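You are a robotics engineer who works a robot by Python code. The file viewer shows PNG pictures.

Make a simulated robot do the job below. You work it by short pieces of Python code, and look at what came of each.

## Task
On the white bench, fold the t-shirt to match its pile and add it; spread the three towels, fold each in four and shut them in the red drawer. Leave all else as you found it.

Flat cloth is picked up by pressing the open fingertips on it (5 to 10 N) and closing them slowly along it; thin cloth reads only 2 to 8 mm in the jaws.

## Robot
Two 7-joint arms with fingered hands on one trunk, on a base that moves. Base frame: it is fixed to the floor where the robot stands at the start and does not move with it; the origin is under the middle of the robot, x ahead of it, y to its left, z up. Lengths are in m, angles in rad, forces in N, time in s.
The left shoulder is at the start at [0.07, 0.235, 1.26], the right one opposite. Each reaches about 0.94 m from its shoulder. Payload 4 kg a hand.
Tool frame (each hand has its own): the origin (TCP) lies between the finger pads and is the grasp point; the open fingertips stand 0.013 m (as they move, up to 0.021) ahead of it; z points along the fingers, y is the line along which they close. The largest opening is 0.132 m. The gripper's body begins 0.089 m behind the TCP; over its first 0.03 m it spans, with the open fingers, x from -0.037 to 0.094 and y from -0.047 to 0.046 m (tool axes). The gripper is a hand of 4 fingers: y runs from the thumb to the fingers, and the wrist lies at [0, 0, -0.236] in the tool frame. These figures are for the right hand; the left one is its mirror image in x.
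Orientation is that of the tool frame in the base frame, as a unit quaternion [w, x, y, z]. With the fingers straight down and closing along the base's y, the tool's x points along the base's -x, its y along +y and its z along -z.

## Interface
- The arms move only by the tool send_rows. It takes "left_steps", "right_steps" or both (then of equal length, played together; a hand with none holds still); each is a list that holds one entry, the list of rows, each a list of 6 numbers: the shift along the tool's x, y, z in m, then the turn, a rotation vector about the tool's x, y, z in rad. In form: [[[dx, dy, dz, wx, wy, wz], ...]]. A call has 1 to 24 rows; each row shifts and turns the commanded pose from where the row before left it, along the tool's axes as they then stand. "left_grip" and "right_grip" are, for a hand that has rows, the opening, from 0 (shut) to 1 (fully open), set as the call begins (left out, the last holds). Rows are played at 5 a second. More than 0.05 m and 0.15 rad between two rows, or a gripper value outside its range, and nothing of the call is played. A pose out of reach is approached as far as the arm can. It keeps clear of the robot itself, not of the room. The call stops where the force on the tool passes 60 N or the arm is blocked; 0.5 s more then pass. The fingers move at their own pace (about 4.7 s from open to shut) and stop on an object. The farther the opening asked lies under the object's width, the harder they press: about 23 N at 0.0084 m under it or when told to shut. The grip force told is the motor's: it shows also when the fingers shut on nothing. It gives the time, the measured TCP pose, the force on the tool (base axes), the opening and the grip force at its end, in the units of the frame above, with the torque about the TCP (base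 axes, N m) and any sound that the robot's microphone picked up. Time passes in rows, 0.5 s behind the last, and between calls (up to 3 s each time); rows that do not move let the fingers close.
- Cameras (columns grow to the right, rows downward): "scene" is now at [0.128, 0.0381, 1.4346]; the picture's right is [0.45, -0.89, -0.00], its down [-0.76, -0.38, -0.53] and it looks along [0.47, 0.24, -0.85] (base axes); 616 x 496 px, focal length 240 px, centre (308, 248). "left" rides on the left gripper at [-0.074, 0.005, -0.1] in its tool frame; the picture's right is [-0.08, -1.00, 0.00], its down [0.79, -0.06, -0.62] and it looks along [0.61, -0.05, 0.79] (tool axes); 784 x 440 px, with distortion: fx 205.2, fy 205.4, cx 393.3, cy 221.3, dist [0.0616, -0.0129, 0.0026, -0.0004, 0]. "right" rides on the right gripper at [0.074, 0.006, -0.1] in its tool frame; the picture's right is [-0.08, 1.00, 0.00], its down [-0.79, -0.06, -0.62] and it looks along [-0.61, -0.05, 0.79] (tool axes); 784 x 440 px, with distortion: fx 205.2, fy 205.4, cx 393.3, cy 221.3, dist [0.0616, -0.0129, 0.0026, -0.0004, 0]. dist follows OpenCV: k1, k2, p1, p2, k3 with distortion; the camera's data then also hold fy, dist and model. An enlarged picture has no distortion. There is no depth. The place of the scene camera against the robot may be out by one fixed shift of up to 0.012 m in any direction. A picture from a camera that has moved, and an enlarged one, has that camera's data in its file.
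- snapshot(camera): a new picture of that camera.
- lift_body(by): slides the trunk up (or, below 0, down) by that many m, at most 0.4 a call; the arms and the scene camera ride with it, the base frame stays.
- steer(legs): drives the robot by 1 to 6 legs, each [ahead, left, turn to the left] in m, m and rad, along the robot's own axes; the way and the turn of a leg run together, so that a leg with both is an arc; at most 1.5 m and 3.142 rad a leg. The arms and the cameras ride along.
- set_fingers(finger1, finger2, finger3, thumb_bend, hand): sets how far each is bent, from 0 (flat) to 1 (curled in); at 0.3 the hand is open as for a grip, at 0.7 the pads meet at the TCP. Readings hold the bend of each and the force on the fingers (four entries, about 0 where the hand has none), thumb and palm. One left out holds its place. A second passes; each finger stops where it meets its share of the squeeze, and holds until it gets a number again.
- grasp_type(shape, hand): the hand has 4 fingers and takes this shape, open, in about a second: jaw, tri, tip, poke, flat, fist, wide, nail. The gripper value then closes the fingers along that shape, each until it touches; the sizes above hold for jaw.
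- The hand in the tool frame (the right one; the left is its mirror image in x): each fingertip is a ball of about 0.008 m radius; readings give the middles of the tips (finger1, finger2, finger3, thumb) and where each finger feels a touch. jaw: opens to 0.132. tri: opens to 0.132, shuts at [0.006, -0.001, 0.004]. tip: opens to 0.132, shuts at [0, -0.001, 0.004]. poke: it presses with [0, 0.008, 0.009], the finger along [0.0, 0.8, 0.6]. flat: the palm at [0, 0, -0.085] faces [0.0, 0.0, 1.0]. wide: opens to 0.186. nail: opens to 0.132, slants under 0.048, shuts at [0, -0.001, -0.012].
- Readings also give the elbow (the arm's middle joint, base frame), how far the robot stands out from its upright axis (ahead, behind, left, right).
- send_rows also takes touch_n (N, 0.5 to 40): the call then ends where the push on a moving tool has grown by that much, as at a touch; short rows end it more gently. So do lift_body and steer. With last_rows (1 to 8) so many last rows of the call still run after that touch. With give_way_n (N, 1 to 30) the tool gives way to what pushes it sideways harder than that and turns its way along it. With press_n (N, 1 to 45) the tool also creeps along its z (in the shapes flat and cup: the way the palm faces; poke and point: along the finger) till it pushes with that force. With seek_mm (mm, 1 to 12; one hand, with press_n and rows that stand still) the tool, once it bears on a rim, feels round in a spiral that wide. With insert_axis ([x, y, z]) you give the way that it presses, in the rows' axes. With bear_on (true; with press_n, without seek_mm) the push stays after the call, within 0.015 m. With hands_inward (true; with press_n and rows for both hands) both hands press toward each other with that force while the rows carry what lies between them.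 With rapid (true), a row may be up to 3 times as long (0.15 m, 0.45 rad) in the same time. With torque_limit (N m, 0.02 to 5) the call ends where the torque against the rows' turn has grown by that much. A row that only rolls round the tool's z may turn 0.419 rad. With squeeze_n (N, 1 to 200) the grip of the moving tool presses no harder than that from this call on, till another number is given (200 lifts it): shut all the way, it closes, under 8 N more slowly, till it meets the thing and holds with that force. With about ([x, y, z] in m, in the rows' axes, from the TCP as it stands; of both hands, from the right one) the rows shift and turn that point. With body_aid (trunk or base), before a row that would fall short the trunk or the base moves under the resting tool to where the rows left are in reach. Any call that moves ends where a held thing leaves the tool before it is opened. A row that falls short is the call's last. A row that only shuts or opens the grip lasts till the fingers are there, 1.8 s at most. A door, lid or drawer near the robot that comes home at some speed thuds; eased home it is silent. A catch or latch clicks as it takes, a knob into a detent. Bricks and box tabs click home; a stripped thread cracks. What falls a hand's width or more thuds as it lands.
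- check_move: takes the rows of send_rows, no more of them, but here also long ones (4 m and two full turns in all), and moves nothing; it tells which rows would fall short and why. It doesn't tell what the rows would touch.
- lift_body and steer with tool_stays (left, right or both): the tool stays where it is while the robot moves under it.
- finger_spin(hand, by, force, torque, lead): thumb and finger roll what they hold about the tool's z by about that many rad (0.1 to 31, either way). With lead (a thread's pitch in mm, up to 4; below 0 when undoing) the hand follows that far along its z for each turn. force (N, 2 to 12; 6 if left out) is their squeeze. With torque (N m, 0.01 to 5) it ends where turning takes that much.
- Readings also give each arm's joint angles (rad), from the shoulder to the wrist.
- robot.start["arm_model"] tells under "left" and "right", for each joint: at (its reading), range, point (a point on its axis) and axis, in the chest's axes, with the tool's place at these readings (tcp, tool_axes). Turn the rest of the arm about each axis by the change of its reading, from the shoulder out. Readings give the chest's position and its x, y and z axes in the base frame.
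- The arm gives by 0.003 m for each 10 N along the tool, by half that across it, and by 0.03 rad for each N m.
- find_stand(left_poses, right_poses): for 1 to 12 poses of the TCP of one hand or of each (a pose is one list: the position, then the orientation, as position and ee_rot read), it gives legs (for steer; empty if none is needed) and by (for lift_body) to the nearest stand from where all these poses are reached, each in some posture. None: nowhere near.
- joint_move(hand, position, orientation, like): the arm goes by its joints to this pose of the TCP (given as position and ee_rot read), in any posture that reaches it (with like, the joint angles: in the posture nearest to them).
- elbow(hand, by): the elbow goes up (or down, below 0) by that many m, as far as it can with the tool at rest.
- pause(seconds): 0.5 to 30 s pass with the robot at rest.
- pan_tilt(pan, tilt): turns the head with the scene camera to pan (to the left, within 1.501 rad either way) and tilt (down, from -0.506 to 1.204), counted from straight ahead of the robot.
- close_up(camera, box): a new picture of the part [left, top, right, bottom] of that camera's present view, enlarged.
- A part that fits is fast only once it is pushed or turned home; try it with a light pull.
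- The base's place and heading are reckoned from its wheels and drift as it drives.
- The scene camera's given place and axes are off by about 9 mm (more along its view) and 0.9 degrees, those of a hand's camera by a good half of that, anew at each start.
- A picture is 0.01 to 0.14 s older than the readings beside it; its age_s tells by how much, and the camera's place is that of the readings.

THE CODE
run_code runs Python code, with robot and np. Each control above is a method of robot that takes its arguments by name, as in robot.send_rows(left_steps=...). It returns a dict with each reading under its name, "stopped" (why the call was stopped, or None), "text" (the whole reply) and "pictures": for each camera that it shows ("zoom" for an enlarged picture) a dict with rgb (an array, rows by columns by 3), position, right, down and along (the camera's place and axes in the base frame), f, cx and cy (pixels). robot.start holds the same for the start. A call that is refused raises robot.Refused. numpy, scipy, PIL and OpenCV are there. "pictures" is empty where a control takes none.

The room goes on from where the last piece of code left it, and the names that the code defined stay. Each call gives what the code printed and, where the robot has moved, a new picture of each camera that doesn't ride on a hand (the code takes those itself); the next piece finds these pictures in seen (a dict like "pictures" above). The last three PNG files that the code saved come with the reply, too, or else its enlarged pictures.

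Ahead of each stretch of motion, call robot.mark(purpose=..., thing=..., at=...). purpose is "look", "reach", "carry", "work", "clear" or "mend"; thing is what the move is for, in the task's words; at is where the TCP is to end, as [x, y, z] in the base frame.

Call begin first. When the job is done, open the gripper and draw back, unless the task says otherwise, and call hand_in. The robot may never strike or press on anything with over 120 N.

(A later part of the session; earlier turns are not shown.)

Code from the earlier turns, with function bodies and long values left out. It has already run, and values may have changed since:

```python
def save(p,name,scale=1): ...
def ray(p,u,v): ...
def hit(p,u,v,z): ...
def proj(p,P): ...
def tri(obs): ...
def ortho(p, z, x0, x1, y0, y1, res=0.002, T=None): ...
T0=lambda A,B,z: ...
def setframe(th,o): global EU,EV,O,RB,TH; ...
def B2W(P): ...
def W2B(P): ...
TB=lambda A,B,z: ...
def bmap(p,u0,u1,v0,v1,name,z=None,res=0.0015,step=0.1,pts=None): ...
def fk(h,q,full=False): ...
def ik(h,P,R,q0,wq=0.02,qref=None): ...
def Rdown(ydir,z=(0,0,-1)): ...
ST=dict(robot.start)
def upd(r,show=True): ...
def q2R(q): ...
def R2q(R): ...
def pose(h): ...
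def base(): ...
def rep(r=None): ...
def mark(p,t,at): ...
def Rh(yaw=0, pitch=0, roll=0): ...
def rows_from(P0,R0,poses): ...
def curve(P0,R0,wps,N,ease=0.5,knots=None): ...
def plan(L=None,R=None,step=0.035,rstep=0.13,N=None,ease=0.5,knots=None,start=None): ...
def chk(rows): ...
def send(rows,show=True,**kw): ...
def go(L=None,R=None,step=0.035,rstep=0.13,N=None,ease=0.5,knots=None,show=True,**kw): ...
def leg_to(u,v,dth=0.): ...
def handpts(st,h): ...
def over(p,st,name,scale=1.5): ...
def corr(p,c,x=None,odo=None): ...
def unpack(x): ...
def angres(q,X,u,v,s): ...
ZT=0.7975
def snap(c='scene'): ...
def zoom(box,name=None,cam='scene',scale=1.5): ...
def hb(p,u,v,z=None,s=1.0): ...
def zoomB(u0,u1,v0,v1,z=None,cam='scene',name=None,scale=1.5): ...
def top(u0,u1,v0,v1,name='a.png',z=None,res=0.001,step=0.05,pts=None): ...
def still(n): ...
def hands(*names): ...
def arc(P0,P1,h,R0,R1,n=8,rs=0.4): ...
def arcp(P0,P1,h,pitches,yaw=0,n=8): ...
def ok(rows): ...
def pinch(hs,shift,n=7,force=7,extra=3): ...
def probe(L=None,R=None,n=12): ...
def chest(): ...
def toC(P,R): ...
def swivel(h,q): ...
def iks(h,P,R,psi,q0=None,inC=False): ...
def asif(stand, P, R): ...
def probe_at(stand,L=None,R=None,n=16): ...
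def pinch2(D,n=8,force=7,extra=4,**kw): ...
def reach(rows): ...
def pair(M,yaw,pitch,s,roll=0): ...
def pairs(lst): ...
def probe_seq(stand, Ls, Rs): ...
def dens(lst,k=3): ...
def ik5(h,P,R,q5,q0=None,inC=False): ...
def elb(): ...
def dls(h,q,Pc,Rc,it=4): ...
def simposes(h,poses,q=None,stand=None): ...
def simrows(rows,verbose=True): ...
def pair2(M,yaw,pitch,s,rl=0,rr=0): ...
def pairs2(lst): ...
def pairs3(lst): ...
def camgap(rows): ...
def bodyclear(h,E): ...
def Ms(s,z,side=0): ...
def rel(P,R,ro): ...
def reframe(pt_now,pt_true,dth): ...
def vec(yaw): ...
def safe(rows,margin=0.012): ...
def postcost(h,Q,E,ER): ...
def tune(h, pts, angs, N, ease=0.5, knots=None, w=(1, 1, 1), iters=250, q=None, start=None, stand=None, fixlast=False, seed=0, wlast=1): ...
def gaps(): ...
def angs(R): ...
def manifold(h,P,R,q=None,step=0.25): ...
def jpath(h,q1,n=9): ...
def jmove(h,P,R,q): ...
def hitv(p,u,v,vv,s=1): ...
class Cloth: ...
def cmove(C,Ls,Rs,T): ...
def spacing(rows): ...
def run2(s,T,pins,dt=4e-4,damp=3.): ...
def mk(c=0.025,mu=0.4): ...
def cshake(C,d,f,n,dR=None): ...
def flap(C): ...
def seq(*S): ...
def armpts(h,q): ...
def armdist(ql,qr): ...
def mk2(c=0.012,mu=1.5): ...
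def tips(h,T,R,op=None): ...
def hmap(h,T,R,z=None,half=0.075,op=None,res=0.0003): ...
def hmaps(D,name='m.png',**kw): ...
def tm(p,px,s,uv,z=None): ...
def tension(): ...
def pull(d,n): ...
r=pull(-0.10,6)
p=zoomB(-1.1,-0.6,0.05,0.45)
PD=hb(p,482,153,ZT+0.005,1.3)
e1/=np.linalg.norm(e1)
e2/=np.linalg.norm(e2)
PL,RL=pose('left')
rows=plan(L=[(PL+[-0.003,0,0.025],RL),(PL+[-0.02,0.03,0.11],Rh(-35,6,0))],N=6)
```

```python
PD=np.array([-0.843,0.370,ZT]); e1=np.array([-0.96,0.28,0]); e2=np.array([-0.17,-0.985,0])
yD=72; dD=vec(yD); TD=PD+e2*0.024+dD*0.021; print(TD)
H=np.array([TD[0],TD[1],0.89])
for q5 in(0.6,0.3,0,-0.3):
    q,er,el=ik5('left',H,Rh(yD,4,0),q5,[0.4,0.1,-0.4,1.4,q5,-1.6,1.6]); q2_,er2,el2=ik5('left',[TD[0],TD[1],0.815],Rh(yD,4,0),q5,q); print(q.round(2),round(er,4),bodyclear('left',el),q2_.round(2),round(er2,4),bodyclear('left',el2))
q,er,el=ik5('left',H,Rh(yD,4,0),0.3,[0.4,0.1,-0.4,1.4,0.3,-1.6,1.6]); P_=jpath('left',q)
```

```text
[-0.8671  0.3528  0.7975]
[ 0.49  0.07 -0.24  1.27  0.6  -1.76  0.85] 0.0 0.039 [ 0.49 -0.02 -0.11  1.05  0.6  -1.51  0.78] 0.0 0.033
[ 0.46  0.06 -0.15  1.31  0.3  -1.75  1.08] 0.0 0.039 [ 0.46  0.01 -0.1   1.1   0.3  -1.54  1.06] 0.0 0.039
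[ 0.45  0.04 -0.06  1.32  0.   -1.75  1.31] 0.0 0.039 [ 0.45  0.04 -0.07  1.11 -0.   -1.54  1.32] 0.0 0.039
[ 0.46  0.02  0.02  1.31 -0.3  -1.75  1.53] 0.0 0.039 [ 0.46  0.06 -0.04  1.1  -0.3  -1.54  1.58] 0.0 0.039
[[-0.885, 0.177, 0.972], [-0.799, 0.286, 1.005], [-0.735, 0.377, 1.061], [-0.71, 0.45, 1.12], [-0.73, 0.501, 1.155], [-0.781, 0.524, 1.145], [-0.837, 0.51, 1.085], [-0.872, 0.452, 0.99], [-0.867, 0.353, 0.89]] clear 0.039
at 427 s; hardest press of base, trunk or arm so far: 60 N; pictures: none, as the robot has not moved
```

```python
Lp=[[-0.875,0.24,0.965],[-0.87,0.30,0.945],[TD[0],TD[1],0.89]]; kn=[0,0.35,0.65,1]; N=16; best=None
for A in([(0,25,10),(35,28,10),(yD,4,0)],[(-5,30,20),(30,30,20),(yD,4,0)]):
    wl=tune('left',Lp,A,N,0.3,kn,iters=300,w=(0.5,0.5,0.5),wlast=10)
    rows=plan(L=wl,N=N,knots=kn,ease=0.3); print(safe(rows)); 
    best=best or []; best.append(rows)
```

```text
left cost 0.90 [[-16.0, 44.0, 6.0], [37.0, 49.0, -1.0], [72.0, 5.0, 0.0]] end q [ 0.45  0.05 -0.07  1.32 -0.08 -1.75  1.39]
  sim left min q2 0.05 (row 22), min|elbow y| 0.250, min q6 -1.75, max q4 2.24, q5 -1.23..-0.03, err 0.0000, low elbow 1.07 end [ 0.45  0.05 -0.07  1.32 -0.09 -1.75  1.4 ]
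  clear {'left': 0.039} 
22 rows: every row is in reach
left fingertips at the last pose, as now bent (base frame): [[0.512, 1.402, 0.889], [0.489, 1.402, 0.889], [0.466, 1.402, 0.888], [0.488, 1.318, 0.883]]
True
left cost 0.69 [[-9.0, 48.0, 20.0], [23.0, 42.0, 5.0], [72.0, 5.0, -0.0]] end q [ 0.51  0.01  0.15  1.22 -0.85 -1.76  1.97]
  sim left min q2 0.01 (row 22), min|elbow y| 0.241, min q6 -1.77, max q4 2.24, q5 -1.25..-0.87, err 0.0000, low elbow 1.07 end [ 0.52  0.01  0.15  1.22 -0.87 -1.76  1.98]
  clear {'left': 0.039} 
22 rows: every row is in reach
left fingertips at the last pose, as now bent (base frame): [[0.512, 1.402, 0.889], [0.489, 1.402, 0.889], [0.466, 1.403, 0.888], [0.488, 1.319, 0.883]]
True
at 427 s; hardest press of base, trunk or arm so far: 60 N; pictures: scene
```

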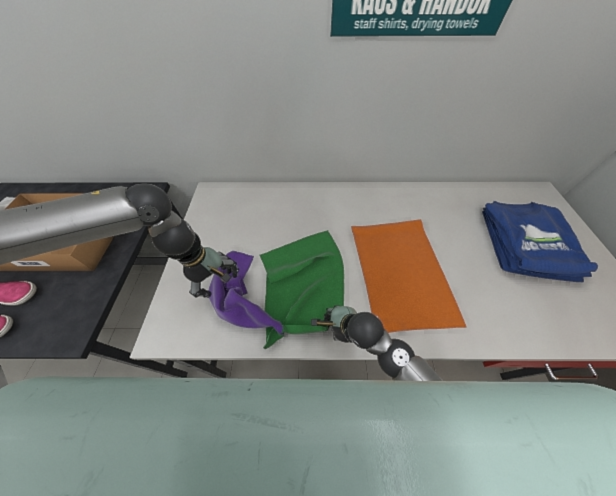

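```python
mark('reach','purple towel: its free corner',[TD[0],TD[1],0.89])
send(best[0],left_grip=0.38)
hmaps({'left':(TD,Rh(yD,5,0))})
```

```text
t=432.9 stopped=None base=[-0.625 -0.26  -0.007] chestz=1.384
  l P=[-0.8678  0.3528  0.8902] y=[-0.95  0.3   0.1 ] z=[-0.09  0.03 -1.  ] F=[ 0.6 -0.4  1.2] op=0.0498 gf=0.1 ff=[0.0, 0.0, 0.0, 0.0, 0.1, 0.0] q=[ 0.44  0.06 -0.1   1.35  0.02 -1.76  1.33]
  r P=[-0.552   0.0991  0.8438] y=[-0.    0.92  0.39] z=[-0.2   0.38 -0.9 ] F=[0.7 0.1 0.9] op=0.0000 gf=22.7 ff=[0.1, 0.0, 0.1, 0.0, 0.1, 0.0] q=[-0.31  0.39 -0.58  2.12 -0.13 -1.21  0.78]
   left joints allow a turn about the tool's z of [5.411, -2.793]
   hardest press of base, trunk or arm so far 60 N
   stops so far 1
at 433 s; hardest press of base, trunk or arm so far: 60 N; pictures: scene, m.png
```

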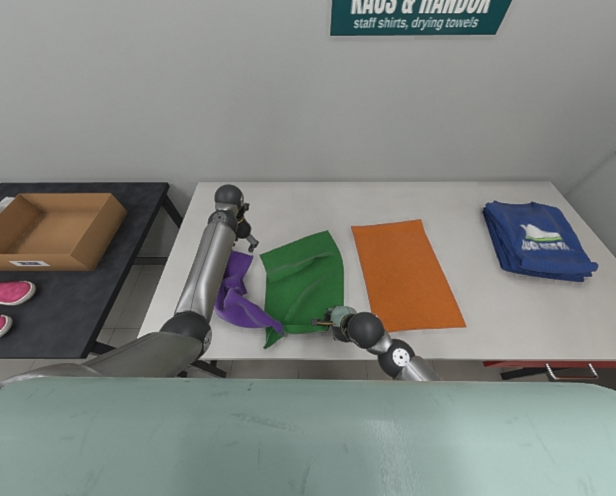

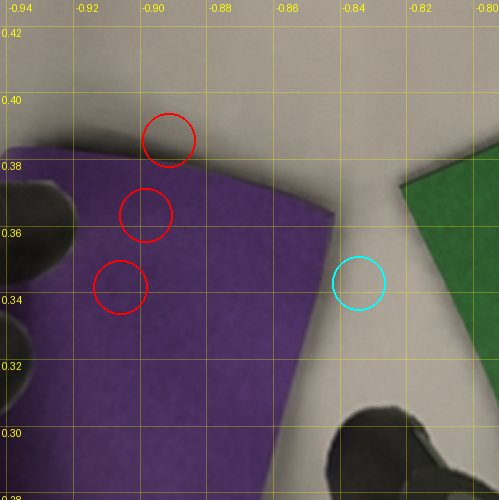

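```python
T=TD+[-0.001,-0.007,0]; T[2]=0.822
rows=plan(L=[(T,Rh(yD,5,0))],N=4)
if safe(rows):
    mark('reach','purple towel: pinch its free corner',[T[0],T[1],0.815])
    send(rows,False); send({'left':still(4)},False,press_n=6); print(ST.get('left_touch'),pose('left')[0])
    pinch2({'left':dD*0.019},n=7,force=6,extra=6)
    zoom([280,90,540,300],'z.png',cam='left',scale=0.9)
```

```text
sim left min q2 0.05 (row 4), min|elbow y| 0.249, min q6 -1.72, max q4 1.30, q5 0.01..0.02, err 0.0000, low elbow 1.08 end [ 0.42  0.05 -0.09  1.18  0.01 -1.57  1.32]
  clear {'left': 0.039} 
4 rows: every row is in reach
left fingertips at the last pose, as now bent (base frame): [[0.505, 1.392, 0.819], [0.482, 1.392, 0.82], [0.459, 1.392, 0.819], [0.482, 1.324, 0.815]]
[None, None, None, [-0.0006, -0.0391, 0.0142]] [-0.8682  0.346   0.8196]
t=438.3 stopped=None base=[-0.625 -0.26  -0.007] chestz=1.384
  l P=[-0.8873  0.3523  0.82  ] y=[-0.95  0.31  0.09] z=[-0.08  0.03 -1.  ] F=[ 0.4 -0.8  4.3] op=0.0000 gf=22.7 ff=[0.0, 0.0, 0.1, 0.1, 0.0, 0.0] q=[ 0.43  0.06 -0.06  1.16  0.01 -1.57  1.28]
  r P=[-0.5519  0.0991  0.8439] y=[-0.    0.92  0.39] z=[-0.2   0.38 -0.9 ] F=[0.8 0.2 0.9] op=0.0000 gf=22.9 ff=[0.1, 0.0, 0.1, 0.1, 0.0, 0.0] q=[-0.31  0.39 -0.58  2.12 -0.13 -1.21  0.78]
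   left_mean force [-0.33, 0.55, 6.78]
   right_mean force [0.26, -0.72, 0.89]
   left joints allow a turn about the tool's z of [6.283, -3.142]
   hardest press of base, trunk or arm so far 60 N
   stops so far 1
left gap f2-thumb 0.0210 [-0.0065  0.0099 -0.0004 -0.0106]
at 438 s; hardest press of base, trunk or arm so far: 60 N; pictures: scene, z.png
```

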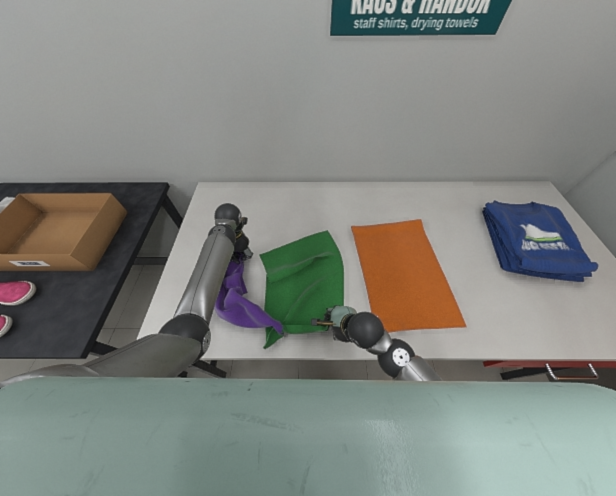

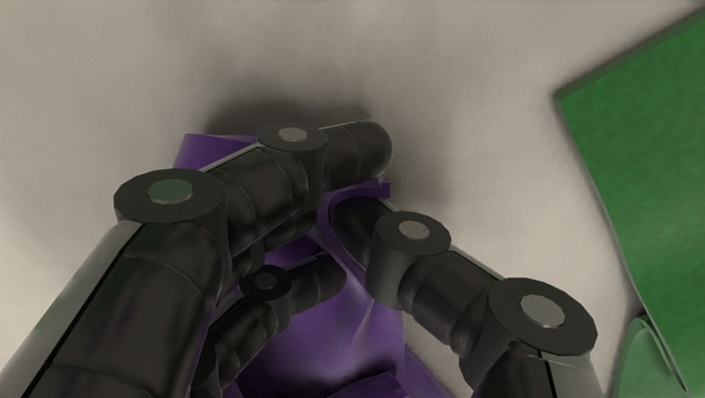

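```python
Lp=[[-0.93,0.355,0.94],[-1.03,0.38,1.10],[-1.13,0.40,1.15]]; Rp=[[-0.55,0.14,0.89],[-0.53,0.28,1.03],[-0.50,0.40,1.13]]
kn=[0,0.28,0.65,1]; N=20
wl=tune('left',Lp,[(50,12,0),(20,30,0),(0,40,-10)],N,0.5,kn,iters=200)
wr=tune('right',Rp,[(0,26,10),(0,36,10),(0,42,10)],N,0.5,kn,iters=200)
rows=plan(L=wl,R=wr,N=N,knots=kn,ease=0.5)
print(spacing(rows)); good=safe(rows)
if good:
    mark('work','purple towel: open it along its diagonal',Lp[-1])
    send(rows); gaps(); print(tension())
    zoomB(-1.2,-0.42,0.2,0.6,z=0.98,name='z.png',scale=1.4); hands('h.png')
```

```text
left cost 0.17 [[49.0, 10.0, -1.0], [20.0, 26.0, -1.0], [5.0, 38.0, -4.0]] end q [ 0.81  0.01  0.92  1.64 -0.58 -1.76 -0.26]
right cost 0.06 [[1.0, 27.0, 11.0], [-2.0, 37.0, 7.0], [-3.0, 44.0, 7.0]] end q [ 0.4  -0.01 -0.2   1.95 -0.29 -1.56  0.49]
[0.422 0.423 0.425 0.428 0.432 0.437 0.443 0.452 0.463 0.477 0.492 0.509 0.525 0.542 0.56  0.576 0.592 0.607 0.62  0.63 ]
  sim left min q2 0.00 (row 18), min|elbow y| 0.257, min q6 -1.88, max q4 1.75, q5 -0.58..-0.01, err 0.0000, low elbow 1.08 end [ 0.81  0.01  0.92  1.64 -0.58 -1.76 -0.26]
  sim right min q2 -0.01 (row 20), min|elbow y| 0.226, min q6 -1.58, max q4 2.19, q5 -0.29..-0.14, err 0.0000, low elbow 1.04 end [ 0.4  -0.01 -0.2   1.95 -0.29 -1.56  0.49]
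  clear {'left': 0.039, 'right': 0.034} camgap 0.378
20 rows: every row is in reach
left fingertips at the last pose, as now bent (base frame): [[0.457, 1.601, 1.144], [0.464, 1.628, 1.149], [0.446, 1.646, 1.146], [0.447, 1.621, 1.14]]
right fingertips at the last pose, as now bent (base frame): [[0.634, 1.047, 1.127], [0.655, 1.029, 1.133], [0.645, 1.002, 1.124], [0.639, 1.024, 1.126]]
t=443.5 stopped=None base=[-0.625 -0.26  -0.007] chestz=1.384
  l P=[-1.13    0.3984  1.1485] y=[-0.07  0.78  0.62] z=[ 0.01  0.62 -0.78] F=[1.2 0.4 1.1] op=0.0000 gf=22.8 ff=[0.0, 0.0, 0.0, 0.1, 0.1, 0.1] q=[ 0.8  -0.01  0.91  1.68 -0.5  -1.78 -0.33]
  r P=[-0.5015  0.399   1.1307] y=[0.03 0.71 0.7 ] z=[-0.08  0.7  -0.71] F=[ 0.3 -0.4  0.5] op=0.0000 gf=23.4 ff=[0.0, 0.0, 0.0, 0.0, 0.0, 0.0] q=[ 0.38 -0.01 -0.2   1.98 -0.25 -1.57  0.45]
   left joints allow a turn about the tool's z of [3.142, -4.538]
   right joints allow a turn about the tool's z of [3.665, -4.189]
   hardest press of base, trunk or arm so far 60 N
   stops so far 1
left gap 0.0205 [-0.012   0.0126 -0.0026 -0.0071]
right gap 0.0188 [-0.0053  0.0114 -0.007  -0.0054]
(1.2, 0.6287)
at 444 s; hardest press of base, trunk or arm so far: 60 N; pictures: scene, z.png, h.png
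```

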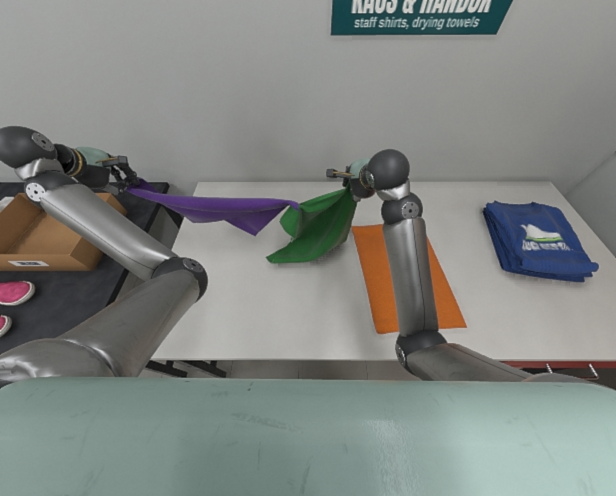

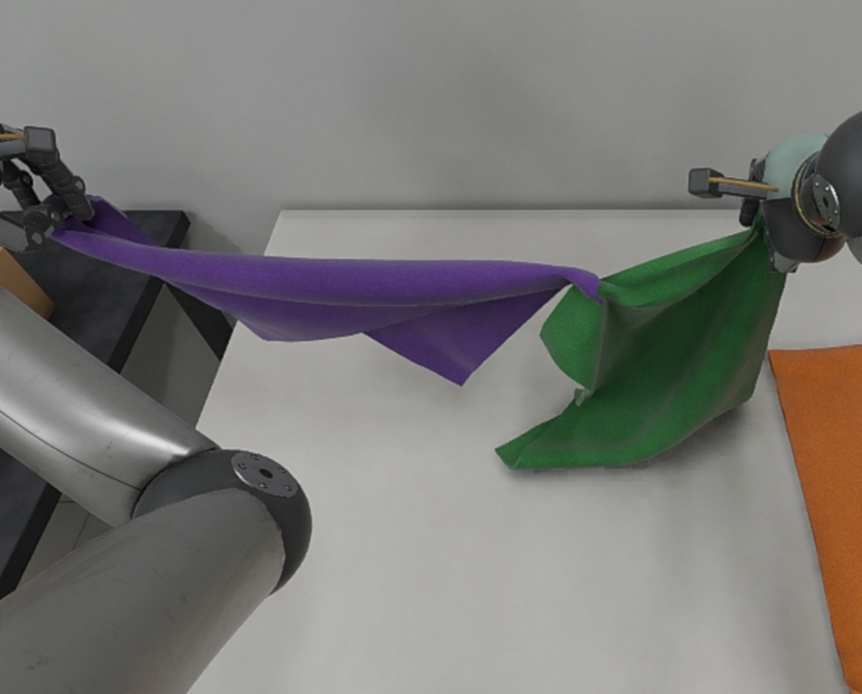

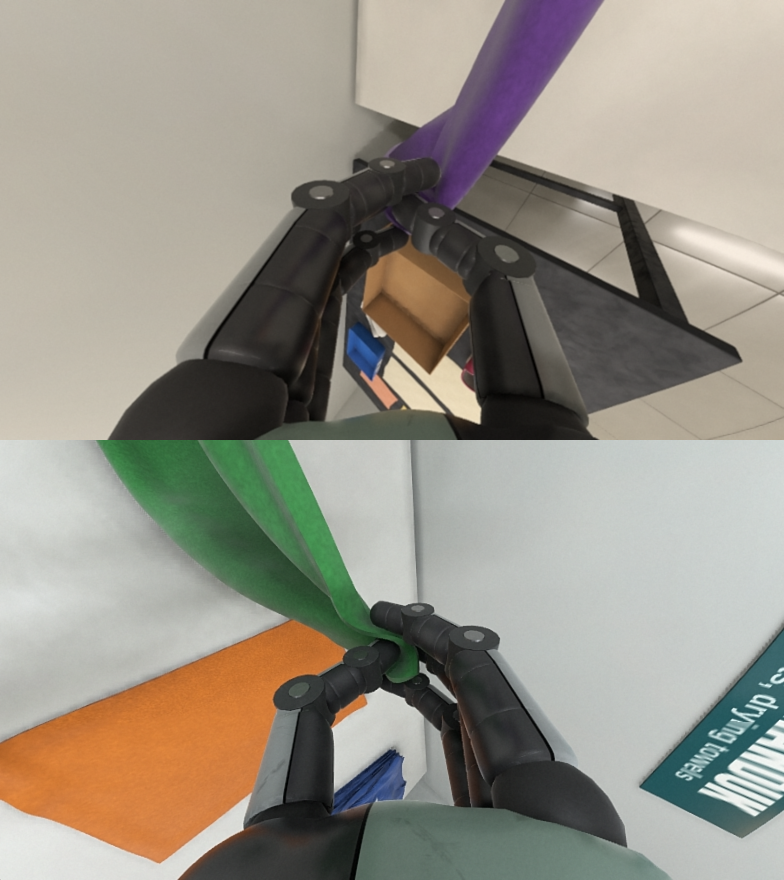

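```python
prof=[(0.42,1.10),(0.35,1.035),(0.23,0.925),(0.14,0.848)]
Lp=[[-1.145,v_,z_] for v_,z_ in prof]; Rp=[[-0.505,v_,z_] for v_,z_ in prof]
kn=[0,0.14,0.36,0.74,1]; N=16
wl=tune('left',Lp,[(4,36,-4),(0,32,-8),(0,26,-10),(0,22,-10)],N,0.5,kn,iters=200)
wr=tune('right',Rp,[(0,42,7),(0,36,7),(0,28,7),(0,23,7)],N,0.5,kn,iters=200)
rows=plan(L=wl,R=wr,N=N,knots=kn,ease=0.5)
if safe(rows):
    mark('work','purple towel: lay it on its diagonal',Lp[-1])
    send(rows); gaps(); print(tension())
    top(-1.22,-0.35,0.0,0.68,'a.png',res=0.0009)
```

```text
left cost 0.05 [[3.0, 39.0, -4.0], [0.0, 30.0, -8.0], [1.0, 26.0, -10.0], [-0.0, 21.0, -10.0]] end q [ 0.49 -0.12  1.54  1.65 -0.71 -1.75 -0.81]
right cost 0.04 [[-1.0, 42.0, 7.0], [-3.0, 37.0, 7.0], [-1.0, 28.0, 7.0], [1.0, 21.0, 7.0]] end q [-0.33  0.15 -0.29  2.07 -0.24 -1.33  0.52]
  sim left min q2 -0.12 (row 16), min|elbow y| 0.225, min q6 -1.81, max q4 1.66, q5 -0.71..-0.50, err 0.0000, low elbow 1.08 end [ 0.49 -0.12  1.54  1.65 -0.71 -1.75 -0.81]
  sim right min q2 -0.03 (row 3), min|elbow y| 0.220, min q6 -1.54, max q4 2.09, q5 -0.26..-0.24, err 0.0000, low elbow 1.04 end [-0.33  0.15 -0.29  2.07 -0.24 -1.33  0.52]
  clear {'left': 0.033, 'right': 0.03} camgap 0.485
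16 rows: every row is in reach
left fingertips at the last pose, as now bent (base frame): [[0.197, 1.536, 0.848], [0.217, 1.564, 0.845], [0.197, 1.583, 0.841], [0.197, 1.559, 0.843]]
right fingertips at the last pose, as now bent (base frame): [[0.383, 0.97, 0.846], [0.407, 0.955, 0.845], [0.397, 0.927, 0.843], [0.389, 0.948, 0.846]]
t=450.0 stopped=None base=[-0.625 -0.26  -0.007] chestz=1.384
  l P=[-1.1453  0.1403  0.8479] y=[0.   0.93 0.36] z=[ 0.18  0.36 -0.92] F=[0.5 0.3 1.5] op=0.0000 gf=23.3 ff=[0.0, 0.0, 0.0, 0.0, 0.0, 0.1] q=[ 0.5  -0.12  1.56  1.65 -0.74 -1.75 -0.8 ]
  r P=[-0.5037  0.1392  0.848 ] y=[-0.02  0.94  0.35] z=[-0.13  0.34 -0.93] F=[0.2 0.3 0.3] op=0.0000 gf=22.7 ff=[0.0, 0.0, 0.0, 0.0, 0.1, 0.0] q=[-0.34  0.14 -0.27  2.08 -0.22 -1.33  0.48]
   left joints allow a turn about the tool's z of [2.618, -5.236]
   right joints allow a turn about the tool's z of [2.094, -5.934]
   hardest press of base, trunk or arm so far 60 N
   stops so far 1
left gap 0.0197 [-0.012   0.0119 -0.0029 -0.0071]
right gap 0.0194 [-0.0053  0.0114 -0.007  -0.0067]
(0.6, 0.6415)
at 450 s; hardest press of base, trunk or arm so far: 60 N; pictures: scene, a.png
```

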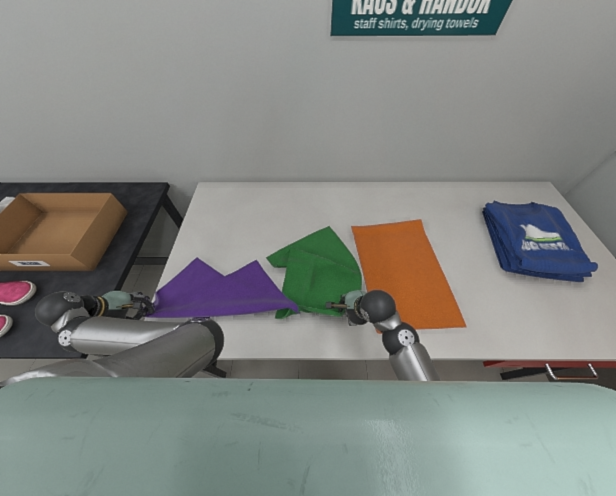

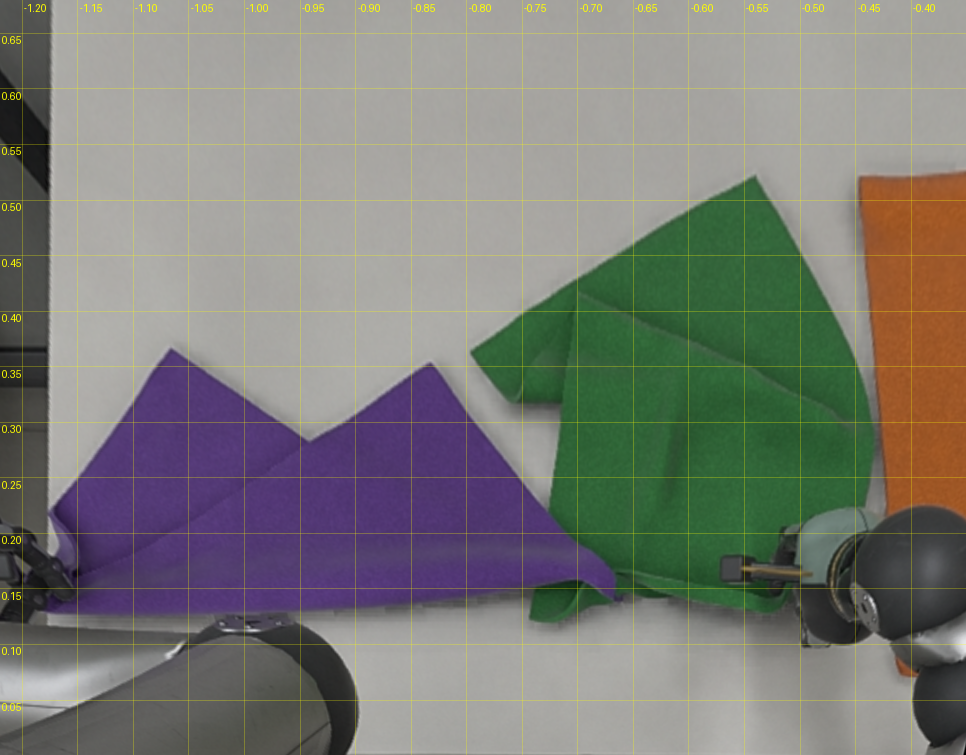

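```python
PL,RL=pose('left'); PR,RR=pose('right')
kn=[0,0.33,0.55,0.72,1]; N=14
wr=[(PR+[0.003,-0.010,-0.014],RR),(PR+[0.018,-0.036,-0.002],RR),(PR+[0.025,-0.015,0.05],Rh(0,22,3)),(PR+[0.0,0.11,0.095],Rh(10,15,0))]
rows=plan(R=wr,N=N,knots=kn,ease=0.3)
if safe(rows):
    mark('clear','green towel',wr[-1][0])
    send(rows,False,right_grip=0.38)
    mark('reach','purple towel: its second corner',[-0.84,0.32,0.88])
    upd(robot.steer(legs=[leg_to(-0.89,-0.295,0.0)],tool_stays='left'))
    top(-1.22,-0.35,-0.03,0.62,'a.png',res=0.0009)
```

```text
sim right min q2 -0.06 (row 14), min|elbow y| 0.209, min q6 -1.77, max q4 2.25, q5 -0.24..-0.16, err 0.0000, low elbow 1.04 end [ 0.08 -0.06 -0.2   1.94 -0.23 -1.77  0.23]
  clear {'right': 0.025} 
14 rows: every row is in reach
right fingertips at the last pose, as now bent (base frame): [[0.485, 1.002, 0.939], [0.511, 0.989, 0.939], [0.504, 0.96, 0.942], [0.494, 0.98, 0.941]]
t=454.8 stopped=None base=[-0.671 -0.264 -0.015] chestz=1.384
  l P=[-1.1441  0.1407  0.8483] y=[0.   0.93 0.36] z=[ 0.17  0.36 -0.92] F=[ 0.5 -0.2  1.5] op=0.0000 gf=23.5 ff=[0.0, 0.1, 0.0, 0.0, 0.1, 0.0] q=[ 0.49 -0.22  1.53  1.74 -0.74 -1.74 -0.77]
  r P=[-0.5432  0.245   0.9434] y=[-0.17  0.95  0.26] z=[-0.05  0.26 -0.97] F=[0.6 0.1 0.4] op=0.0498 gf=0.1 ff=[0.1, 0.0, 0.1, 0.1, 0.0, 0.0] q=[ 0.07 -0.06 -0.2   1.95 -0.24 -1.78  0.24]
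   hardest press of base, trunk or arm so far 60 N
   stops so far 1
   cut short leg 1
at 455 s; hardest press of base, trunk or arm so far: 60 N; pictures: scene, a.png
```

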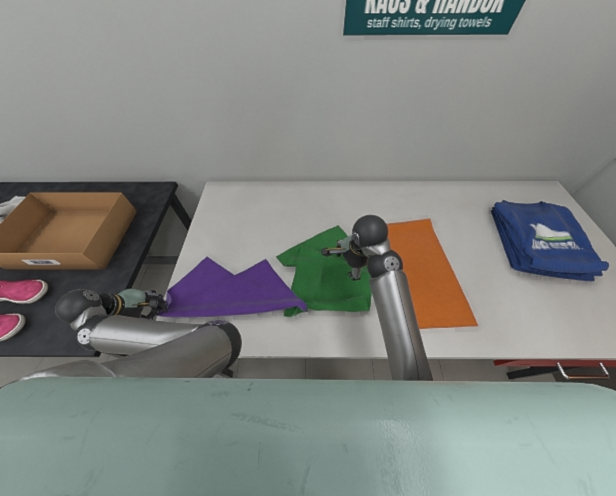

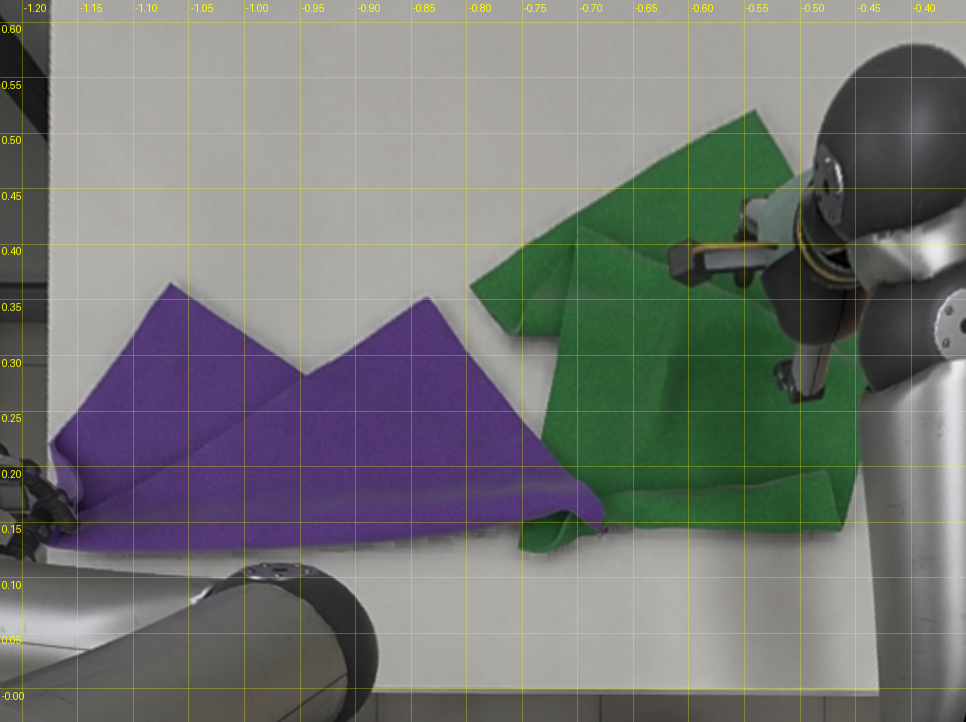

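```python
PL,RL=pose('left'); q=np.array(ST['left_joint angles'])
for rng_ in([-0.9,-1.1,-1.3,-1.45],[-0.5,-0.25,0,0.3,0.6,0.9]):
    q=np.array(ST['left_joint angles'])
    for q5 in rng_:
        q,er,el=ik5('left',PL,RL,q5,q); print(q.round(2),round(er,4),el.round(3),bodyclear('left',el))
print(elb())
```

```text
[ 0.51 -0.2   1.58  1.71 -0.9  -1.74 -0.65] 0.0 [ 0.236  0.196 -0.301] 0.016
[ 0.55 -0.17  1.65  1.68 -1.1  -1.77 -0.52] 0.0 [ 0.247  0.205 -0.296] 0.022
[ 0.6  -0.14  1.73  1.64 -1.3  -1.81 -0.39] 0.0 [ 0.26   0.216 -0.288] 0.029
[ 0.65 -0.11  1.8   1.6  -1.45 -1.85 -0.31] 0.0 [ 0.272  0.226 -0.281] 0.035
[ 0.43 -0.24  1.43  1.75 -0.5  -1.71 -0.92] 0.0 [ 0.216  0.184 -0.31 ] 0.007
[ 0.39 -0.24  1.34  1.77 -0.25 -1.71 -1.09] 0.0 [ 0.205  0.181 -0.315] 0.006
[ 0.35 -0.24  1.25  1.77 -0.   -1.7  -1.25] 0.0 [ 0.195  0.182 -0.319] 0.006
[ 0.31 -0.21  1.15  1.76  0.3  -1.71 -1.45] 0.0 [ 0.184  0.189 -0.324] 0.012
[ 0.27 -0.17  1.05  1.74  0.6  -1.72 -1.65] 0.0 [ 0.176  0.201 -0.329] 0.019
[ 0.25 -0.12  0.95  1.71  0.9  -1.74 -1.85] 0.0 [ 0.169  0.219 -0.332] 0.03
{'left': array([ 0.23 ,  0.188, -0.305]), 'right': array([ 0.123, -0.209, -0.343])}
at 455 s; hardest press of base, trunk or arm so far: 60 N; pictures: none, as the robot has not moved
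```

```python
b=base(); a0=angs(RL); res=[]
sh=np.array([-0.89-b[0],-0.295-b[1],0])
for yw in(-30,0,30,60):
  for pt in(0,20,45):
    for rl in(-10,10,30,45):
        R1=Rh(yw,pt,rl); ps=curve(PL,RL,[(PL+[0,0,0.01],R1)],8,0)+[(PL+[0,0,0.01]-sh*t,R1) for t in np.linspace(0,1,11)[1:]]
        Q,E,ER=simposes('left',ps); res.append((bodyclear('left',E),ER.max().round(4),(yw,pt,rl),Q[-1].round(2).tolist(),bodyclear('left',E[-1])))
for r_ in sorted(res,key=lambda x:-x[0]+x[1]*10)[:10]: print(r_)
```

```text
(0.012, np.float64(0.0), (-30, 0, 10), [-0.07, -0.02, 0.15, 1.89, -0.8, -1.78, 0.11], 0.037)
(0.01, np.float64(0.0), (0, 0, 10), [-0.03, 0.02, 0.06, 1.85, -0.56, -1.85, 0.49], 0.039)
(0.009, np.float64(0.0), (30, 0, 10), [0.01, 0.04, 0.02, 1.8, -0.34, -1.92, 0.84], 0.039)
(0.008, np.float64(0.0), (60, 0, 10), [0.04, 0.04, 0.02, 1.76, -0.13, -1.96, 1.16], 0.039)
(0.007, np.float64(0.0), (-30, 0, 30), [0.07, 0.57, -0.69, 1.94, -0.17, -1.73, 0.38], 0.039)
(0.007, np.float64(0.0), (0, 0, 30), [0.11, 0.33, -0.49, 1.76, -0.32, -1.96, 0.76], 0.039)
(0.004, np.float64(0.0), (-30, 0, 45), [0.63, 0.68, -1.63, 1.85, 0.5, -1.87, 0.37], 0.039)
(0.003, np.float64(0.0), (30, 20, 10), [-0.03, 0.49, -0.53, 1.96, 0.12, -1.68, 1.05], 0.039)
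(0.003, np.float64(0.0), (30, 20, 30), [0.25, 0.46, -0.83, 1.73, 0.09, -1.99, 1.23], 0.039)
(0.002, np.float64(0.0), (0, 20, 30), [0.38, 0.71, -1.25, 1.91, 0.47, -1.77, 0.79], 0.039)
at 455 s; hardest press of base, trunk or arm so far: 60 N; pictures: none, as the robot has not moved
```

```python
rows=plan(L=[(PL+[0,0,0.01],Rh(-5,3,14))],N=5)
if safe(rows,0.005):
    send(rows,False); upd(robot.steer(legs=[leg_to(-0.89,-0.295,0.0)],tool_stays='left'))
    top(-1.22,-0.6,-0.03,0.5,'a.png',res=0.0008)
```

```text
sim left min q2 -0.23 (row 1), min|elbow y| 0.187, min q6 -1.69, max q4 1.83, q5 -0.75..-0.63, err 0.0000, low elbow 1.04 end [-0.08  0.1   0.58  1.83 -0.63 -1.64 -0.01]
  clear {'left': 0.009} 
5 rows: every row is in reach
left fingertips at the last pose, as now bent (base frame): [[0.196, 1.536, 0.853], [0.215, 1.565, 0.852], [0.195, 1.582, 0.862], [0.196, 1.56, 0.856]]
t=461.6 stopped=None base=[-0.89  -0.299  0.005] chestz=1.385
  l P=[-1.1477  0.1391  0.8584] y=[0.09 0.99 0.05] z=[-0.24  0.07 -0.97] F=[ 0.6 -0.4  1.3] op=0.0000 gf=22.8 ff=[0.0, 0.1, 0.0, 0.1, 0.1, 0.0] q=[-0.06  0.13 -0.08  1.89 -0.55 -1.8   0.55]
  r P=[-0.7733  0.2133  0.9433] y=[-0.18  0.95  0.26] z=[-0.05  0.25 -0.97] F=[0.4 0.1 0.5] op=0.0498 gf=0.1 ff=[0.0, 0.0, 0.0, 0.0, 0.0, 0.0] q=[ 0.07 -0.06 -0.2   1.95 -0.24 -1.77  0.24]
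   hardest press of base, trunk or arm so far 60 N
   stops so far 1
at 462 s; hardest press of base, trunk or arm so far: 60 N; pictures: scene, a.png
```

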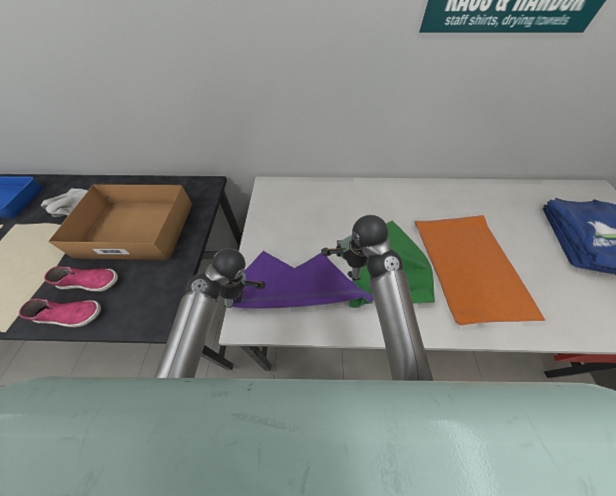

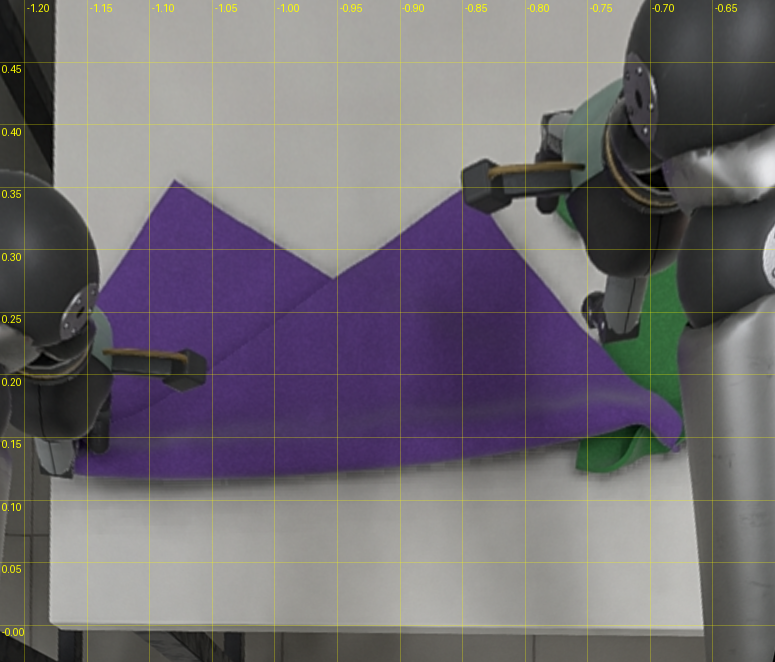

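```python
PC=np.array([-0.843,0.350,ZT]); yC=34; dC=vec(yC); TC=PC+0.024*np.array([-0.83,-0.555,0])-dC*0.021
Rp=[[TC[0],TC[1],0.875],[TC[0],TC[1],0.815]]; kn=[0,0.7,1]
wr=tune('right',Rp,[(yC,-1,0),(yC,-3,0)],11,0.5,kn,iters=150,w=(1,2,2),wlast=5)
print(safe(plan(R=wr,N=11,knots=kn)))
rows=plan(R=wr[:1],N=7)
if safe(rows):
    mark('reach','purple towel: its second corner',Rp[0])
    send(rows); hmaps({'right':(TC,Rh(yC,-3,0))})
```

```text
right cost 4.15 [[23.0, 26.0, -7.0], [34.0, 1.0, -3.0]] end q [ 0.62 -0.14 -0.37  0.83 -0.38 -1.43  0.16]
  sim right min q2 -0.14 (row 13), min|elbow y| 0.178, min q6 -1.75, max q4 1.90, q5 -0.37..-0.20, err 0.0000, low elbow 1.04 end [ 0.62 -0.14 -0.37  0.83 -0.37 -1.43  0.15]
  clear {'right': 0.013} 
13 rows: every row is in reach
right fingertips at the last pose, as now bent (base frame): [[0.464, 1.375, 0.808], [0.482, 1.361, 0.811], [0.5, 1.347, 0.812], [0.44, 1.308, 0.812]]
True
  sim right min q2 -0.04 (row 1), min|elbow y| 0.214, min q6 -1.73, max q4 1.90, q5 -0.25..-0.18, err 0.0000, low elbow 1.04 end [ 0.34  0.08 -0.56  1.47 -0.18 -1.29  0.38]
  clear {'right': 0.027} 
7 rows: every row is in reach
right fingertips at the last pose, as now bent (base frame): [[0.473, 1.374, 0.882], [0.486, 1.355, 0.885], [0.5, 1.338, 0.888], [0.439, 1.316, 0.857]]
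t=464.2 stopped=None base=[-0.89  -0.299  0.005] chestz=1.385
  l P=[-1.1475  0.1391  0.8582] y=[0.09 0.99 0.05] z=[-0.24  0.07 -0.97] F=[ 0.4 -0.4  1.3] op=0.0000 gf=22.9 ff=[0.0, 0.1, 0.0, 0.1, 0.0, 0.0] q=[-0.06  0.13 -0.08  1.89 -0.55 -1.8   0.55]
  r P=[-0.852   0.3199  0.8753] y=[-0.35  0.83  0.44] z=[-0.07  0.44 -0.89] F=[0.8 0.1 0.8] op=0.0498 gf=0.0 ff=[0.0, 0.0, 0.1, 0.0, 0.0, 0.0] q=[ 0.33  0.07 -0.55  1.48 -0.18 -1.3   0.37]
   right joints allow a turn about the tool's z of [1.396, -5.585]
   hardest press of base, trunk or arm so far 60 N
   stops so far 1
at 464 s; hardest press of base, trunk or arm so far: 60 N; pictures: scene, m.png
```

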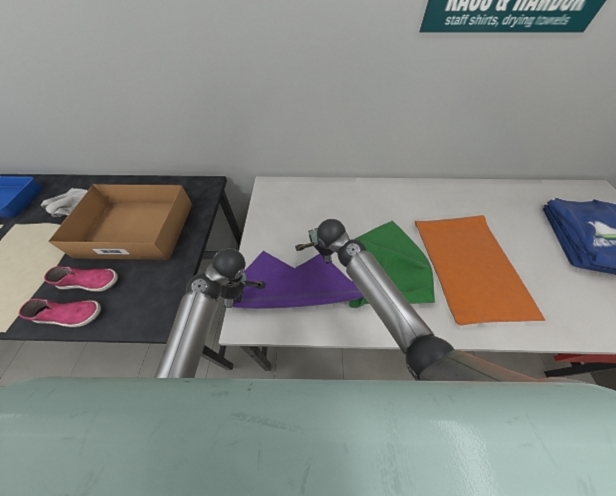

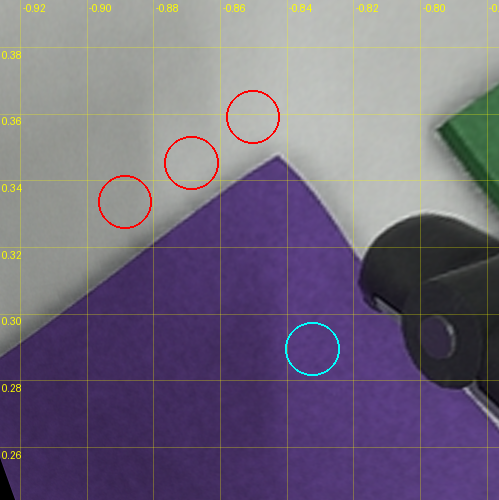

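```python
upd(robot.steer(legs=[leg_to(-0.948,-0.299,0.005)],tool_stays='both'),False); print(base(),ST.get('stopped'))
PL,RL=pose('left'); PR,RR=pose('right')
TC=np.array([-0.851,0.316,0.822])
rows=plan(R=[([TC[0],TC[1],0.862],Rh(yC,6,0)),(TC,Rh(yC,-3,0))],N=6)
if safe(rows,0.016):
    mark('reach','purple towel: pinch its second corner',[TC[0],TC[1],0.815])
    send(rows); hmaps({'right':(pose('right')[0],pose('right')[1])})
```

```text
[-0.946  -0.2991  0.0062] None
  sim right min q2 -0.10 (row 4), min|elbow y| 0.197, min q6 -1.58, max q4 1.50, q5 -0.53..-0.35, err 0.0000, low elbow 1.06 end [ 0.61 -0.1  -0.2   0.87 -0.45 -1.53  0.08]
  clear {'right': 0.018} 
6 rows: every row is in reach
right fingertips at the last pose, as now bent (base frame): [[0.461, 1.374, 0.815], [0.478, 1.359, 0.816], [0.497, 1.345, 0.816], [0.436, 1.306, 0.821]]
t=467.8 stopped=None base=[-0.946 -0.299  0.006] chestz=1.385
  l P=[-1.1484  0.1388  0.8583] y=[0.09 0.99 0.05] z=[-0.24  0.07 -0.97] F=[0.9 0.  1.3] op=0.0000 gf=23.5 ff=[0.0, 0.0, 0.0, 0.1, 0.0, 0.1] q=[-0.02  0.13 -0.25  1.87 -0.52 -1.84  0.67]
  r P=[-0.8518  0.3163  0.822 ] y=[-0.56  0.83 -0.05] z=[ 0.03 -0.04 -1.  ] F=[ 0.1  0.1 -0.1] op=0.0498 gf=0.1 ff=[0.0, 0.1, 0.0, 0.0, 0.0, 0.0] q=[ 0.59 -0.1  -0.2   0.91 -0.44 -1.55  0.06]
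   right joints allow a turn about the tool's z of [2.618, -5.061]
   hardest press of base, trunk or arm so far 60 N
   stops so far 1
at 468 s; hardest press of base, trunk or arm so far: 60 N; pictures: scene, m.png
```

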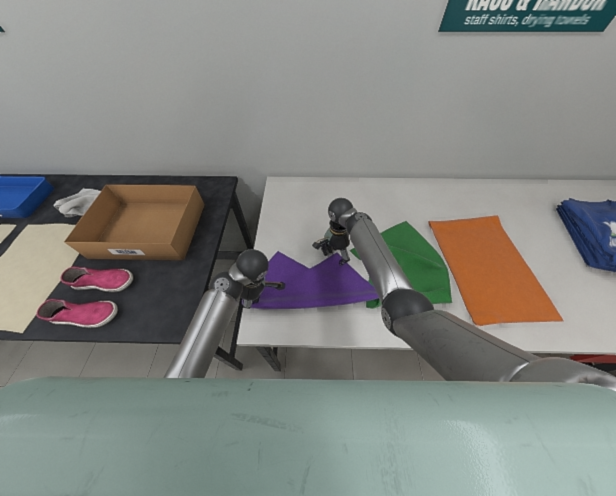

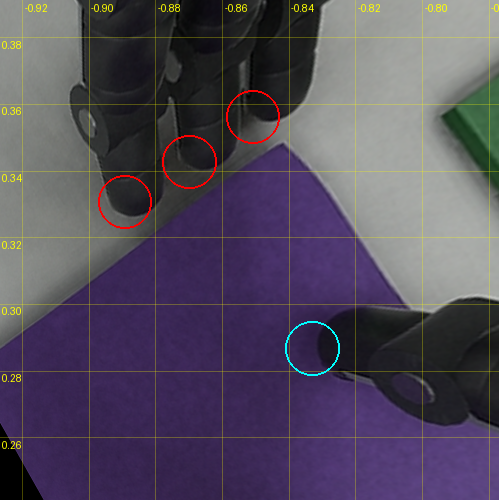

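```python
send({'right':still(4)},False,press_n=6); print(ST.get('right_touch'),pose('right')[0])
pinch2({'right':-dC*0.021},n=7,force=6,extra=6)
zoom([280,90,540,300],'z.png',cam='right',scale=0.8)
dz=0.07
Lp=[[-1.135,0.135,0.90],[-1.115,0.13,0.99],[-1.11,0.13,1.11-dz]]; Rp=[[-0.81,0.27,0.92],[-0.755,0.19,1.0],[-0.727,0.14,1.11-dz]]
kn=[0,0.35,0.72,1]; N=14
wl=tune('left',Lp,[(-3,10,8),(0,22,0),(0,30,-5)],N,0.5,kn,iters=200)
wr=tune('right',Rp,[(25,8,0),(10,22,0),(0,30,5)],N,0.5,kn,iters=200)
rows=plan(L=wl,R=wr,N=N,knots=kn,ease=0.5); print(spacing(rows)); print(safe(rows))
```

```text
[[0.0216, 0.0327, 0.0158], [-0.0025, 0.0335, 0.0141], [-0.0237, 0.0324, 0.0137], None] [-0.8516  0.3167  0.8157]
t=472.2 stopped=None base=[-0.946 -0.299  0.006] chestz=1.385
  l P=[-1.1484  0.1384  0.8586] y=[0.09 0.99 0.05] z=[-0.24  0.07 -0.97] F=[ 1.  -0.   1.2] op=0.0000 gf=23.1 ff=[0.0, 0.0, 0.0, 0.0, 0.0, 0.0] q=[-0.02  0.13 -0.25  1.87 -0.52 -1.84  0.67]
  r P=[-0.8399  0.2982  0.8152] y=[-0.56  0.83 -0.05] z=[ 0.03 -0.04 -1.  ] F=[-0.1 -0.8  4.3] op=0.0014 gf=23.2 ff=[0.0, 1.0, 0.0, 0.0, 0.0, 0.0] q=[ 0.52 -0.08 -0.18  1.   -0.47 -1.57  0.07]
   left_mean force [0.06, -0.83, 1.28]
   right_mean force [0.01, 0.72, 6.44]
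   right_touch [None, [-0.0018, 0.008, 0.0147], None, None]
   right joints allow a turn about the tool's z of [2.967, -5.061]
   hardest press of base, trunk or arm so far 60 N
   stops so far 1
right gap f2-thumb 0.0214 [-0.0045  0.0091 -0.0017 -0.0118]
left cost 0.09 [[-3.0, 10.0, 8.0], [2.0, 21.0, 4.0], [8.0, 29.0, 2.0]] end q [-0.11  0.1  -0.26  2.44 -0.53 -1.9   0.89]
right cost 0.66 [[19.0, 12.0, -14.0], [17.0, 23.0, -18.0], [-6.0, 26.0, -2.0]] end q [-0.13  0.1  -0.1   2.45 -0.16 -1.87  0.38]
[0.35  0.349 0.35  0.35  0.352 0.354 0.356 0.359 0.363 0.368 0.372 0.376 0.38  0.383]
  sim left min q2 0.02 (row 9), min|elbow y| 0.237, min q6 -1.90, max q4 2.44, q5 -0.53..-0.49, err 0.0000, low elbow 1.04 end [-0.11  0.1  -0.26  2.44 -0.53 -1.9   0.89]
  sim right min q2 -0.07 (row 1), min|elbow y| 0.206, min q6 -1.87, max q4 2.45, q5 -0.46..-0.16, err 0.0000, low elbow 1.04 end [-0.13  0.1  -0.1   2.45 -0.16 -1.87  0.38]
  clear {'left': 0.039, 'right': 0.024} camgap 0.174
14 rows: every row is in reach
left fingertips at the last pose, as now bent (base frame): [[0.204, 1.5, 1.034], [0.216, 1.531, 1.039], [0.192, 1.545, 1.038], [0.199, 1.523, 1.034]]
right fingertips at the last pose, as now bent (base frame): [[0.321, 1.185, 1.033], [0.339, 1.165, 1.037], [0.328, 1.139, 1.036], [0.318, 1.161, 1.031]]
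True
at 472 s; hardest press of base, trunk or arm so far: 60 N; pictures: scene, z.png
```

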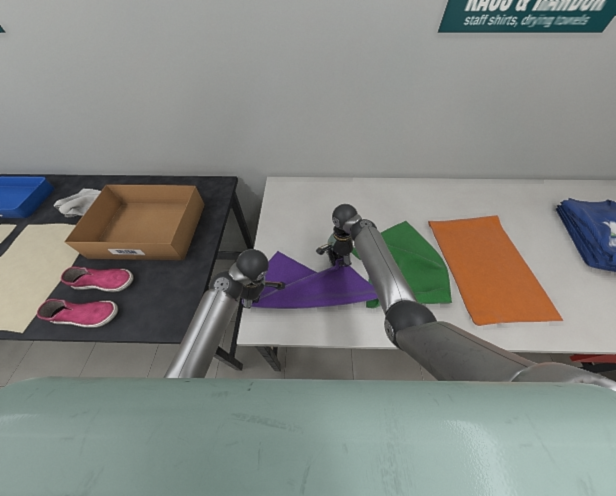

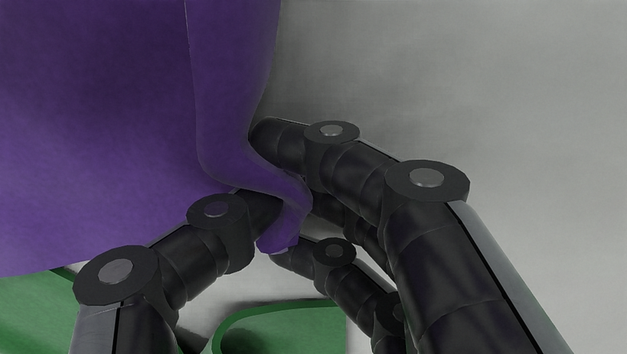

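```python
mark('work','purple towel: lift by its long edge to spread it',[-0.727,0.14,1.11])
send(rows,False); 
if not ST['stopped']: upd(robot.lift_body(by=0.07))
gaps(); zoomB(-1.22,-0.6,0.0,0.45,z=0.93,name='z.png',scale=1.4); hands('h.png')
```

```text
t=477.2 stopped=None base=[-0.946 -0.299  0.006] chestz=1.455
  l P=[-1.1091  0.1304  1.1097] y=[-0.11  0.87  0.48] z=[-0.11  0.47 -0.87] F=[ 2.4 -0.1  0.8] op=0.0000 gf=22.8 ff=[0.1, 0.1, 0.1, 0.1, 0.1, 0.0] q=[-0.11  0.1  -0.26  2.44 -0.52 -1.91  0.89]
  r P=[-0.7275  0.1401  1.108 ] y=[0.09 0.89 0.44] z=[ 0.07  0.43 -0.9 ] F=[-1.6 -0.3 -0.1] op=0.0009 gf=23.3 ff=[0.0, 0.1, 0.1, 0.0, 0.0, 0.0] q=[-0.14  0.1  -0.1   2.45 -0.16 -1.87  0.39]
   hardest press of base, trunk or arm so far 60 N
   stops so far 1
left gap 0.0193 [-0.012   0.0126 -0.0015 -0.0057]
right gap 0.0196 [-0.0056  0.0101 -0.0071 -0.009 ]
at 478 s; hardest press of base, trunk or arm so far: 60 N; pictures: scene, z.png, h.png
```

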